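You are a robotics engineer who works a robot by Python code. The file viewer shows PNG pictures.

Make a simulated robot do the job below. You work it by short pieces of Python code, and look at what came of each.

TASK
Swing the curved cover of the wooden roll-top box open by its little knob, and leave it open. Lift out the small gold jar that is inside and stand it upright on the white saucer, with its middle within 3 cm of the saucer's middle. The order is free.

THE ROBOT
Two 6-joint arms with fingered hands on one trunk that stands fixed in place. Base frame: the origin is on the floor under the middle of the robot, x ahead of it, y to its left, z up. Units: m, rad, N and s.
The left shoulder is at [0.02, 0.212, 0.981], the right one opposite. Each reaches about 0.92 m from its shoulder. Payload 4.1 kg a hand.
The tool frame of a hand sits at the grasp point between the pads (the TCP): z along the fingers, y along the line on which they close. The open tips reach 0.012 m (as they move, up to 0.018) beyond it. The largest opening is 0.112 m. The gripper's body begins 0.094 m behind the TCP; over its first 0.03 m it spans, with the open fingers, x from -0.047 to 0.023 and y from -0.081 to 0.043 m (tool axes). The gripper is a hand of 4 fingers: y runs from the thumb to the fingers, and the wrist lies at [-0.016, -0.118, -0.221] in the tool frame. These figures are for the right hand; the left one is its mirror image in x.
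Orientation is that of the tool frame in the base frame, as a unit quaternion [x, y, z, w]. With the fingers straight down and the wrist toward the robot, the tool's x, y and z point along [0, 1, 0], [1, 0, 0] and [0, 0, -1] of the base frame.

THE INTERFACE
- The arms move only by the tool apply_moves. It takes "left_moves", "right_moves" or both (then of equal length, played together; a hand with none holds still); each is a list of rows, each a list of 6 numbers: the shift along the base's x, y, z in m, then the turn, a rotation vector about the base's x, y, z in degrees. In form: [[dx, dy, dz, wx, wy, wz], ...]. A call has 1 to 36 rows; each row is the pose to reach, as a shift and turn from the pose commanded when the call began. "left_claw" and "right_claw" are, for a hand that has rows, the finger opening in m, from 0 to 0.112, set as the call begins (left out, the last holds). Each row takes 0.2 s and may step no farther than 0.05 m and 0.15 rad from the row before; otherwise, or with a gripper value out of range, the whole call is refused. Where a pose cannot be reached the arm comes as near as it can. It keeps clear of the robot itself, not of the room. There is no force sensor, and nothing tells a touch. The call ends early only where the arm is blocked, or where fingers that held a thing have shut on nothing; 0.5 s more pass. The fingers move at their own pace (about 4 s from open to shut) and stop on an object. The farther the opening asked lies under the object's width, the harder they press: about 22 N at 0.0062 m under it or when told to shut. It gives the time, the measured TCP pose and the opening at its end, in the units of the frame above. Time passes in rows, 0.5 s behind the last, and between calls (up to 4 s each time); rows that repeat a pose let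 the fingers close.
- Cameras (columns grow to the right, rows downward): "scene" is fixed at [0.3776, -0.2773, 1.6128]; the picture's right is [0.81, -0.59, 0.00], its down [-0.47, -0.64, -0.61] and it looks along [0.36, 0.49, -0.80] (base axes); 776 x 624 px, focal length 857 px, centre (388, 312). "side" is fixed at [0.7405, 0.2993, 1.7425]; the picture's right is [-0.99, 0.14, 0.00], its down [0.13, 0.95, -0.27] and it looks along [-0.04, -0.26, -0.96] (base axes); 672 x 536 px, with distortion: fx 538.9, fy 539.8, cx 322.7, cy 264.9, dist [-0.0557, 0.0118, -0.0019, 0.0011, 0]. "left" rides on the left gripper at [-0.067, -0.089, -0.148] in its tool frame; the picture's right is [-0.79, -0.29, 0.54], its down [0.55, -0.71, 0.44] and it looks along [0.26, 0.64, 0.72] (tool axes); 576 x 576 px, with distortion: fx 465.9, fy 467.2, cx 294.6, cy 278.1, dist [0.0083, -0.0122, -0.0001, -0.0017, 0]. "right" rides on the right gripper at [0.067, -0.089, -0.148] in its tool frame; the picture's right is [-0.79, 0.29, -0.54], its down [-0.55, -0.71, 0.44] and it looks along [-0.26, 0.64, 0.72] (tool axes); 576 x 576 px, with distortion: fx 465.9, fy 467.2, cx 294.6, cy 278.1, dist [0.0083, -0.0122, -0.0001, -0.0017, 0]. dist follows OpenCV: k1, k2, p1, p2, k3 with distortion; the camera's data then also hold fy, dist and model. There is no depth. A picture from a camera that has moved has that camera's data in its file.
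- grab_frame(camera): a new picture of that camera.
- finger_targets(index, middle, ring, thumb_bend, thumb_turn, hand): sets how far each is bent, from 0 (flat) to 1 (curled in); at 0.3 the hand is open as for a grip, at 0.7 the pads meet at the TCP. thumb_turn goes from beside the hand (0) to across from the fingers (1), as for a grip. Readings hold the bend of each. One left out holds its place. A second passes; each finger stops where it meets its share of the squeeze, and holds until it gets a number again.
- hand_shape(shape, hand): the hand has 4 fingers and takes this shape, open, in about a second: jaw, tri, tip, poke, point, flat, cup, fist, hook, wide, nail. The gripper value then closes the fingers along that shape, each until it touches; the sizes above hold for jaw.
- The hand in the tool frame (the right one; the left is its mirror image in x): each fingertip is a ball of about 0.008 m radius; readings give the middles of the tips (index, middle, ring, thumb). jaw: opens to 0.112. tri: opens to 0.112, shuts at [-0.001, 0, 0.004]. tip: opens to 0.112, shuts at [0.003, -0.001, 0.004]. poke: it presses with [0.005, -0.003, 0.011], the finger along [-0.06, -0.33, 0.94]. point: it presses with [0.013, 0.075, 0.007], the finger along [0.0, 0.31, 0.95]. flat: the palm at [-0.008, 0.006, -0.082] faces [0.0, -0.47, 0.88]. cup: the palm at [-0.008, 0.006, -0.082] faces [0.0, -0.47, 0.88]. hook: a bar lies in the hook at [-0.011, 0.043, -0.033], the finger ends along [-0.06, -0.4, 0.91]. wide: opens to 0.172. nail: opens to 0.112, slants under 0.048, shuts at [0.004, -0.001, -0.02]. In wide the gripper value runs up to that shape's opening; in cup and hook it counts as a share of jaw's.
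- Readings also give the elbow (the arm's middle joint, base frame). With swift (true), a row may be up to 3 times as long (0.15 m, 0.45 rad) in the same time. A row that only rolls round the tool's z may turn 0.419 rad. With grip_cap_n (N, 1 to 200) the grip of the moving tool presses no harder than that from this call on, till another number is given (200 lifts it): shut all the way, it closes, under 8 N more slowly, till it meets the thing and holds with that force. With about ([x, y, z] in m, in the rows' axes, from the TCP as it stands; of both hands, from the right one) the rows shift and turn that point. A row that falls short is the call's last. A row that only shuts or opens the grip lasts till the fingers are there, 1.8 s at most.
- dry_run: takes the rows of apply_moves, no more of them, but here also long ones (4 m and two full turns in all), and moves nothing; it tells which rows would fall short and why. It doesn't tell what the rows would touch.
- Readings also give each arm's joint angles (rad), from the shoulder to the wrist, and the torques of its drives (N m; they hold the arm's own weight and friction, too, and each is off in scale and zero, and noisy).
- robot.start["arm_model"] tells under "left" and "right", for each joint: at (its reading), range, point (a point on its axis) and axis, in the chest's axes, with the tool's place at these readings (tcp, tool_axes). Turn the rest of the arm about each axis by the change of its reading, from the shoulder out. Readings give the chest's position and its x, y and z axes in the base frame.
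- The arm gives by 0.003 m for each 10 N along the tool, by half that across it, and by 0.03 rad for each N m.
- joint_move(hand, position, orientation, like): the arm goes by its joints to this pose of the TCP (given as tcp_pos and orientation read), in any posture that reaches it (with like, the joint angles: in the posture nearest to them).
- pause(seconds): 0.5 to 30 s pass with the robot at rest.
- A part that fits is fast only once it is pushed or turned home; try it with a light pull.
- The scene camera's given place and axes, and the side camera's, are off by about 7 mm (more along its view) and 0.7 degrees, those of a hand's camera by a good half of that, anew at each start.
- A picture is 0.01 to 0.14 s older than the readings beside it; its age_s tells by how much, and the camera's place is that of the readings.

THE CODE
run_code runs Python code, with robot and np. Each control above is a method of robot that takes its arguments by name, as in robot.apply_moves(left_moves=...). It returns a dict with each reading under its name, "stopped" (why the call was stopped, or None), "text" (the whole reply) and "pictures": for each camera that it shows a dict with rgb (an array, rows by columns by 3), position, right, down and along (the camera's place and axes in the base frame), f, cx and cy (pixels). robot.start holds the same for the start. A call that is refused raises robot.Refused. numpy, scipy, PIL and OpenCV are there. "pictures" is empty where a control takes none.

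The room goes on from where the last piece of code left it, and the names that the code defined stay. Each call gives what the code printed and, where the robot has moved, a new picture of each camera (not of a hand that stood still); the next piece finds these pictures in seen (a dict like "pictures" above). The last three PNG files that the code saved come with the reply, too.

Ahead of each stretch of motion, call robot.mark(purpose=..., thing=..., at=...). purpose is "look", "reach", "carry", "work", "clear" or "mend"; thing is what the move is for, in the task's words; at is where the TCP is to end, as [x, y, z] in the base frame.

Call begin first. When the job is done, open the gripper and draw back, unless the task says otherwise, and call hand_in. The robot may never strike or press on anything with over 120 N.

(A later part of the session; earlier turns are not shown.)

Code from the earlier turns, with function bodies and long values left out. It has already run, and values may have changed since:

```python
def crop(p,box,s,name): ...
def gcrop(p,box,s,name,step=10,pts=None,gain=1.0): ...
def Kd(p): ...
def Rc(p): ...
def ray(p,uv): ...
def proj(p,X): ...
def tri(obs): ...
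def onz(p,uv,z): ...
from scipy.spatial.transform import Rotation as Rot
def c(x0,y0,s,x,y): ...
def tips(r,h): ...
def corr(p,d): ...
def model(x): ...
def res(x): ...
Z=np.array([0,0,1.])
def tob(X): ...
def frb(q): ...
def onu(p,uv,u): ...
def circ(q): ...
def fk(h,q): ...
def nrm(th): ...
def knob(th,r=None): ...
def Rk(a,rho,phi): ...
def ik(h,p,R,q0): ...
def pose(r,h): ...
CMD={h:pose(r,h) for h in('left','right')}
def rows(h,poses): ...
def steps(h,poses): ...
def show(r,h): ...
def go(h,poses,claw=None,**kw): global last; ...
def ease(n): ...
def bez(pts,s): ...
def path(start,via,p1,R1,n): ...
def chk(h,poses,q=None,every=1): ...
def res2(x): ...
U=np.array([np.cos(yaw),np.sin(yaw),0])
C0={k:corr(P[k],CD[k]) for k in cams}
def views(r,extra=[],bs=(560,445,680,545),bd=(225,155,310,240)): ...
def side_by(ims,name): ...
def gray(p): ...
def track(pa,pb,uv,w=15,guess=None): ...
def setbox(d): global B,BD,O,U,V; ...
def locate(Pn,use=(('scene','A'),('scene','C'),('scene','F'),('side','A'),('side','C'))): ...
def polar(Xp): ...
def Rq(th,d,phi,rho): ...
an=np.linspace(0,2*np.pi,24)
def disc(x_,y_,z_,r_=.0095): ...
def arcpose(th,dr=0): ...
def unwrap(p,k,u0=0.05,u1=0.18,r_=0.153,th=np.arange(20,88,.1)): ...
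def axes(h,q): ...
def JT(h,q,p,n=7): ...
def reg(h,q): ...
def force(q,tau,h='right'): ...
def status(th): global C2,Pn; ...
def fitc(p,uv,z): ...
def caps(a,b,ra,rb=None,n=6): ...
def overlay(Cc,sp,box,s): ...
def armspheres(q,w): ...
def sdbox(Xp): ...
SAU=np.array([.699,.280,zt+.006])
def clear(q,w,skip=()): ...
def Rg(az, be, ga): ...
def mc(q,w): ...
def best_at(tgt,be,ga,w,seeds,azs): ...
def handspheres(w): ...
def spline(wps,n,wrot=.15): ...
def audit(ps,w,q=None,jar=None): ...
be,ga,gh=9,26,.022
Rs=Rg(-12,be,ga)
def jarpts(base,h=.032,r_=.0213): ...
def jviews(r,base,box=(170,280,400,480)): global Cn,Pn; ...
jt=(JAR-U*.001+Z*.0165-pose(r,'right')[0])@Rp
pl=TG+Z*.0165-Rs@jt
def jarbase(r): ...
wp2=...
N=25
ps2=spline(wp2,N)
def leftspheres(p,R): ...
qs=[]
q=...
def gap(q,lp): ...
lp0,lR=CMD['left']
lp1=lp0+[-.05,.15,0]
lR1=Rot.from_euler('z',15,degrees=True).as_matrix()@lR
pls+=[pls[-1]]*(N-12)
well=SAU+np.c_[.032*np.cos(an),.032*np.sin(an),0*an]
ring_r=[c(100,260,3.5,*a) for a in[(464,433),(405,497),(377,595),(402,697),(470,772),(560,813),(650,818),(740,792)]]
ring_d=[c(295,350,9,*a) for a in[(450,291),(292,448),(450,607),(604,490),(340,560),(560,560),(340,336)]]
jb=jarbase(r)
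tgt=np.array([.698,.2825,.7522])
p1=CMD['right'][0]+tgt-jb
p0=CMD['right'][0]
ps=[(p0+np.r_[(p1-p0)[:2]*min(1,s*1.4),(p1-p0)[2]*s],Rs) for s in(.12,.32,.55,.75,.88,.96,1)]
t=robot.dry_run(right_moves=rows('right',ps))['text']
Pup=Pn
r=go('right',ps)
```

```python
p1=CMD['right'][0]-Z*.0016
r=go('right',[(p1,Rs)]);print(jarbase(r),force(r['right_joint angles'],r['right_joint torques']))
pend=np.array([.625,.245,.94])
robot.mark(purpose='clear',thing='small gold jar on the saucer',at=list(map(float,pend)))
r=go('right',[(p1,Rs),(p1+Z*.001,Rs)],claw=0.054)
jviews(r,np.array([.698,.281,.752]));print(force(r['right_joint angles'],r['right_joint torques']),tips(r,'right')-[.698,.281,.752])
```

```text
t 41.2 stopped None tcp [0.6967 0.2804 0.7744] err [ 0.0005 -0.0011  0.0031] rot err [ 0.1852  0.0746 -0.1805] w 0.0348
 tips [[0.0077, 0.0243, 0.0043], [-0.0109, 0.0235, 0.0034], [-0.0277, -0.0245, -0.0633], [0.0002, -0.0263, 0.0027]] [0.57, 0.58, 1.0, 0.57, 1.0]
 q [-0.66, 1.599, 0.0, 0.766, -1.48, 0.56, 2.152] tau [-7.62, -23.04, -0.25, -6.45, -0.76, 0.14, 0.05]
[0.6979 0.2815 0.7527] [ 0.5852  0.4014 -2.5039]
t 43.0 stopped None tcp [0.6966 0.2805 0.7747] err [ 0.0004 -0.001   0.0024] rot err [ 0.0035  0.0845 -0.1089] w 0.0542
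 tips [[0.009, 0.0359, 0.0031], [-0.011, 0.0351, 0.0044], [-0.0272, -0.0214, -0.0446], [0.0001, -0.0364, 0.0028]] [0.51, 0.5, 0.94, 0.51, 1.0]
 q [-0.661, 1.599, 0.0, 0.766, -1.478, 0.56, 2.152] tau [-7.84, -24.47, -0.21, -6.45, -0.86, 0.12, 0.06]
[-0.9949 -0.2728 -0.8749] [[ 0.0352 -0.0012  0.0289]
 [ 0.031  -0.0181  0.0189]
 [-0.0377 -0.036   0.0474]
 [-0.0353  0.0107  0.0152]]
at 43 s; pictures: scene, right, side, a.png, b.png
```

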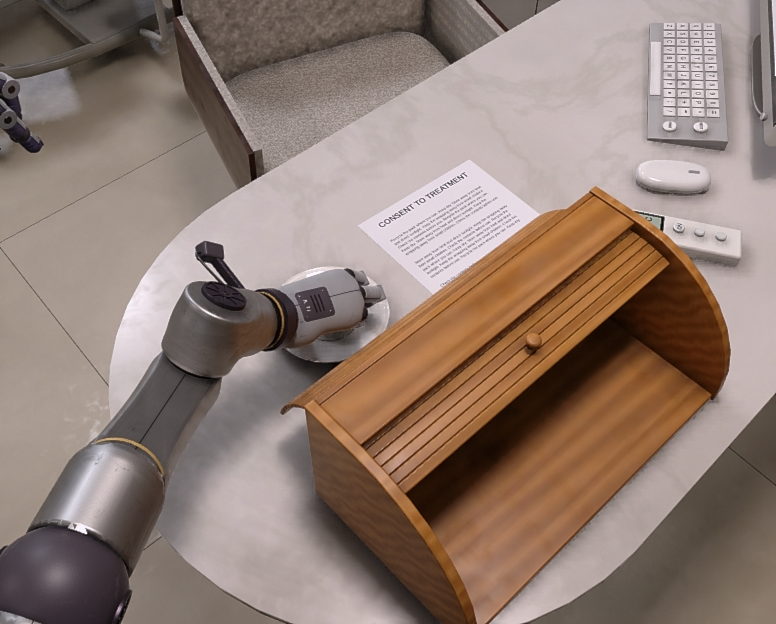

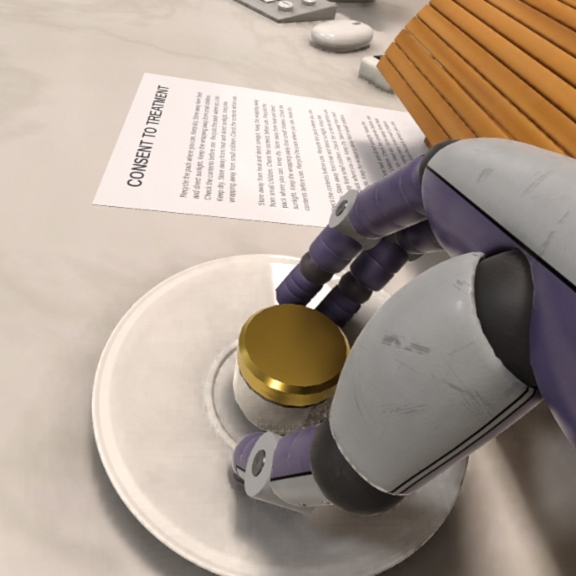

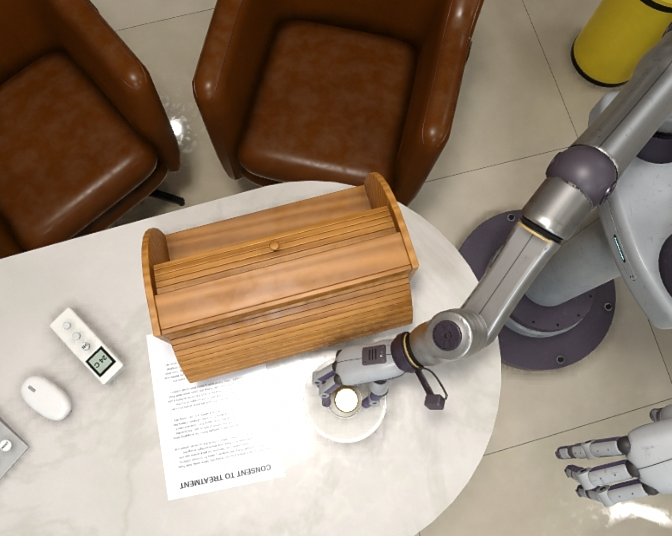

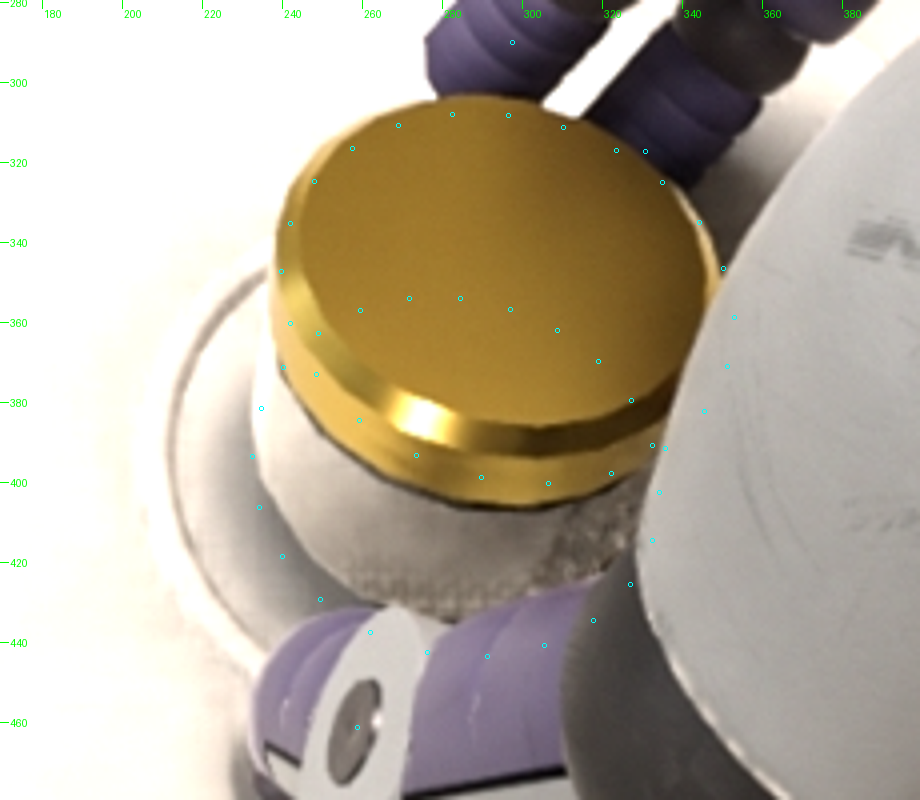

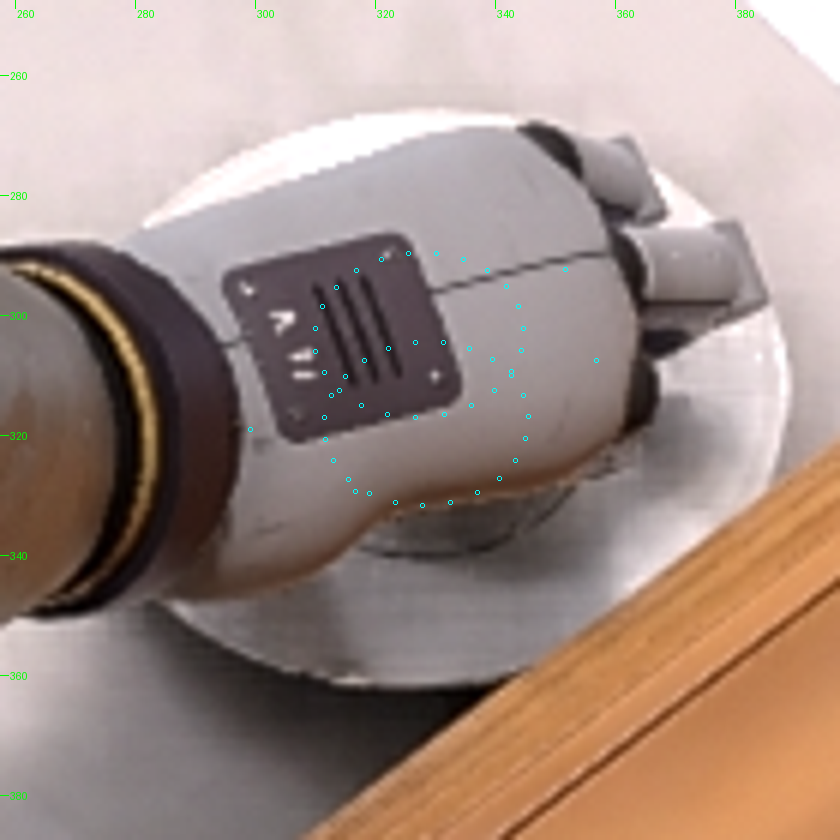

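```python
p0=CMD['right'][0]
ps=path(CMD['right'],[p0+Z*.09],pend,Rg(-4,be,ga),11);print(steps('right',ps))
q=r['right_joint angles'];gs=[];ms=[]
for i,(p,R) in enumerate(ps):
    q,e=ik('right',p,R,q);gs.append(gap(q,CMD['left']));ms.append(mc(q,.08)[0])
print(np.round(gs,3),ms,q)
t=robot.dry_run(right_moves=rows('right',ps))['text'];print(t)
if t.startswith('every row') and min(gs)>.06 and min(ms)>.005:
    r=go('right',ps,claw=0.08)
    jviews(r,np.array([.698,.281,.7535]))
    gcrop(Cn['side'],(290,345,400,455),8,'a.png',10,gain=.9)
    gcrop(Cn['scene'],(260,255,400,375),7,'b.png',10)
    gcrop(Cn['right'],(150,280,400,500),4,'c.png',20)
    locate(Pn,use=(('scene','C'),('scene','F'),('side','C'),('side','A')))
    t_,v=unwrap(Pn['scene'],'scene',.13,.19,th=np.arange(50,88,.1));print('cover edge',t_[np.argmax(v>(v[:20].mean()+np.median(v[-150:]))/2)])
```

```text
(np.float64(0.023762531322238663), 0.017728663776831848)
[0.173 0.165 0.154 0.142 0.13  0.12  0.114 0.112 0.112 0.112 0.113] [0.0102, 0.0161, 0.0231, 0.0303, 0.0391, 0.0491, 0.0595, 0.0695, 0.0781, 0.0826, 0.0832] [-0.7085  1.041   0.      1.4269 -1.637   0.4819  2.2822]
every row is in reach
right fingertips at the last pose, as now bent (base frame): [[0.661, 0.25, 0.946], [0.66, 0.233, 0.937], [0.594, 0.205, 0.966], [0.591, 0.251, 0.933]]
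t 45.6 stopped None tcp [0.6252 0.2451 0.9409] err [0.0002 0.0001 0.0009] rot err [ 0.0464 -0.246   0.0235] w 0.0796
 tips [[0.0102, 0.048, 0.004], [-0.011, 0.0475, 0.0042], [-0.0272, -0.0214, -0.0446], [-0.0003, -0.0493, 0.0033]] [0.41, 0.41, 0.94, 0.42, 0.99]
 q [-0.707, 1.042, 0.0, 1.428, -1.644, 0.482, 2.288] tau [-6.95, -20.41, -0.37, -7.06, -0.67, 0.16, 0.09]
box shift [0.0007 0.0057] 0.3482358051965797 [ 0.09  0.02 -0.17  0.34 -0.05  1.22 -0.15 -0.13]
cover edge 68.60000000000026
at 46 s; pictures: scene, right, side, a.png, b.png, c.png
```

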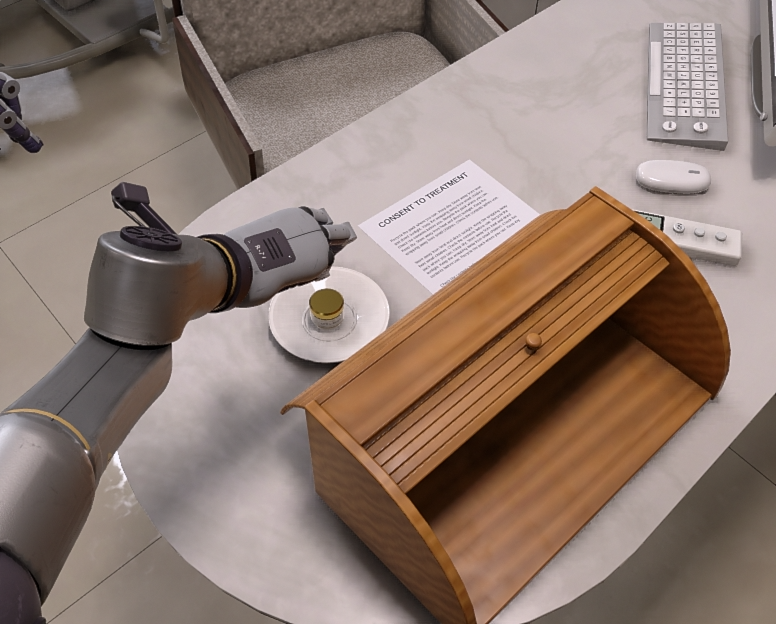

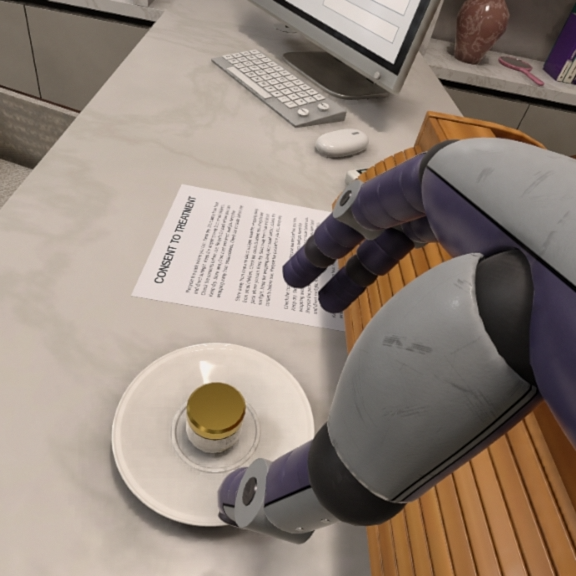

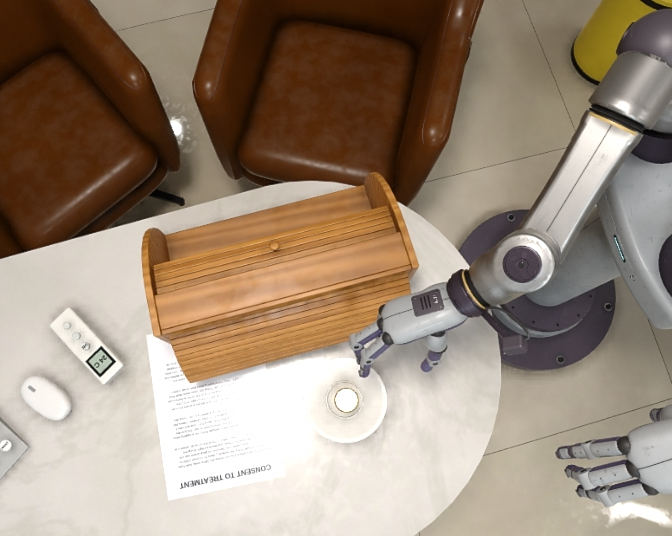

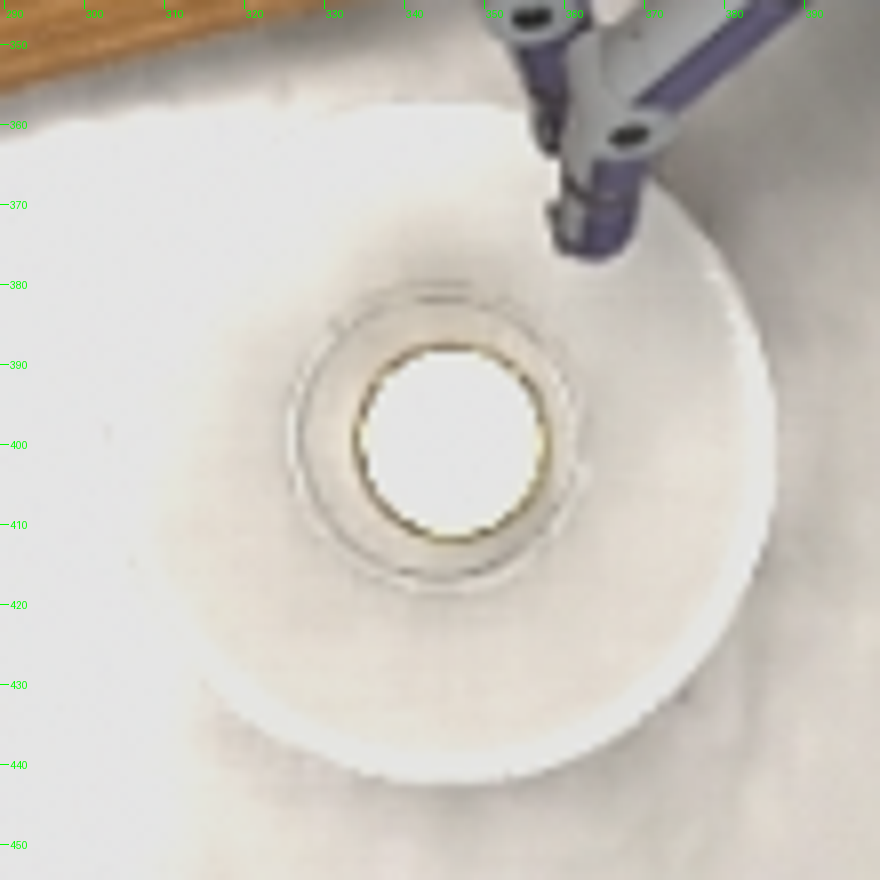

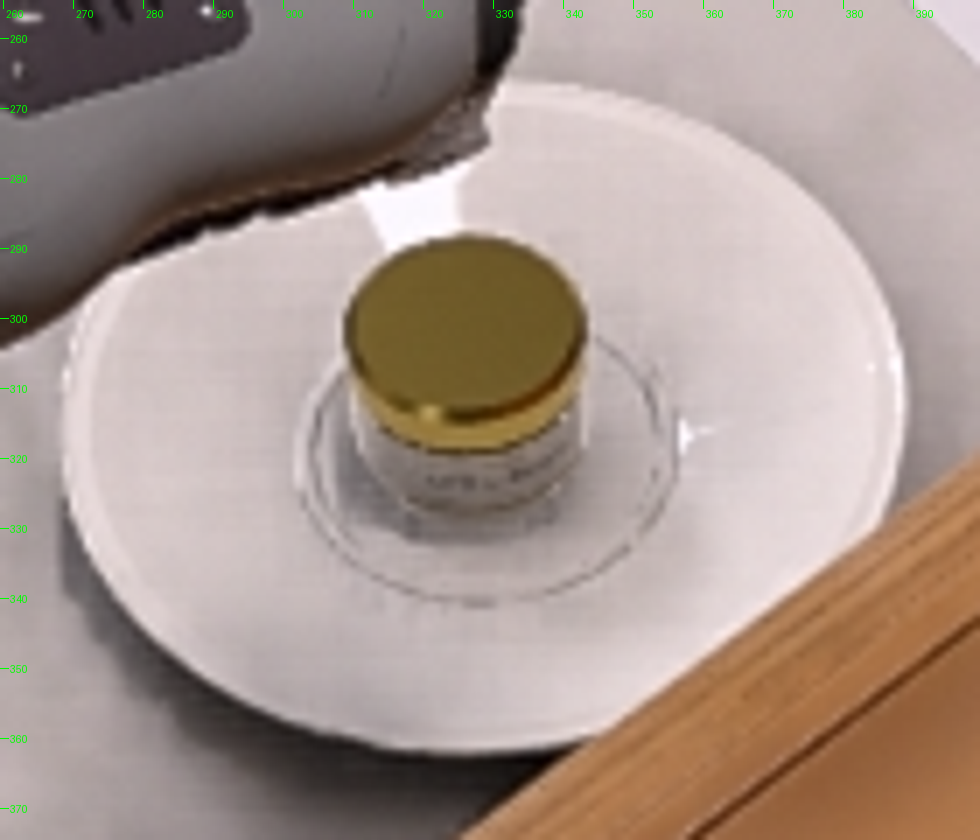

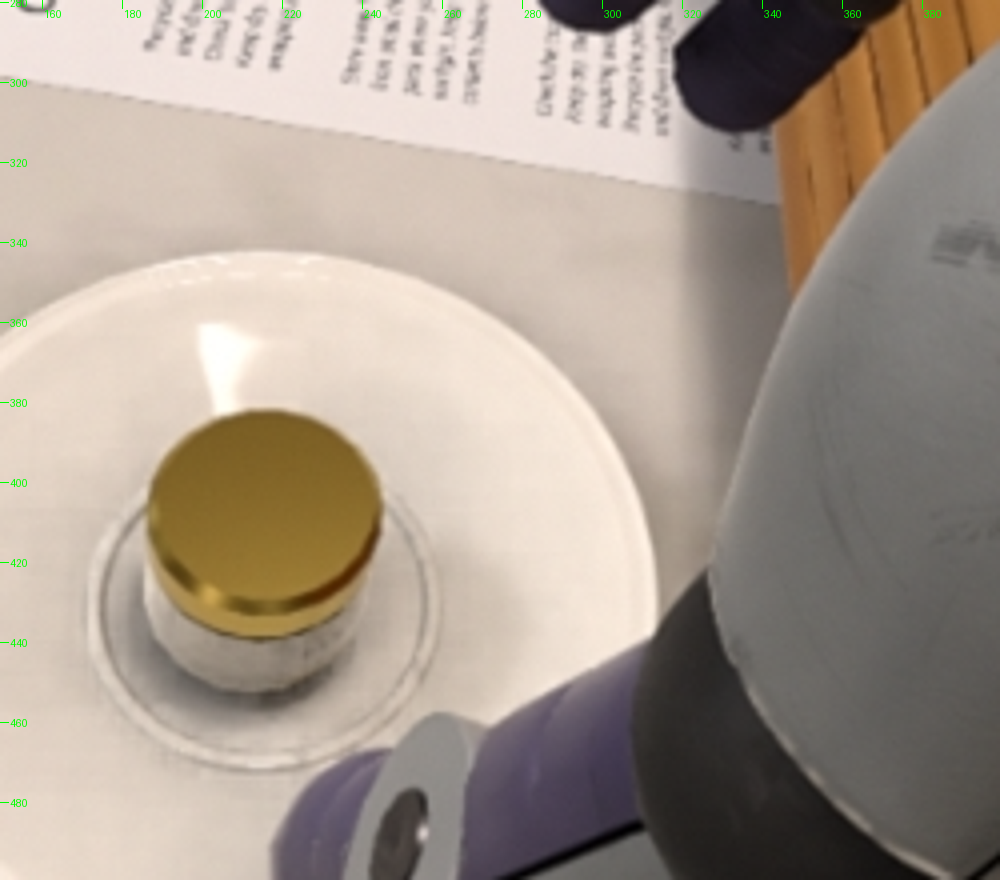

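Request:
hand_in()

```text
Handed in.
```

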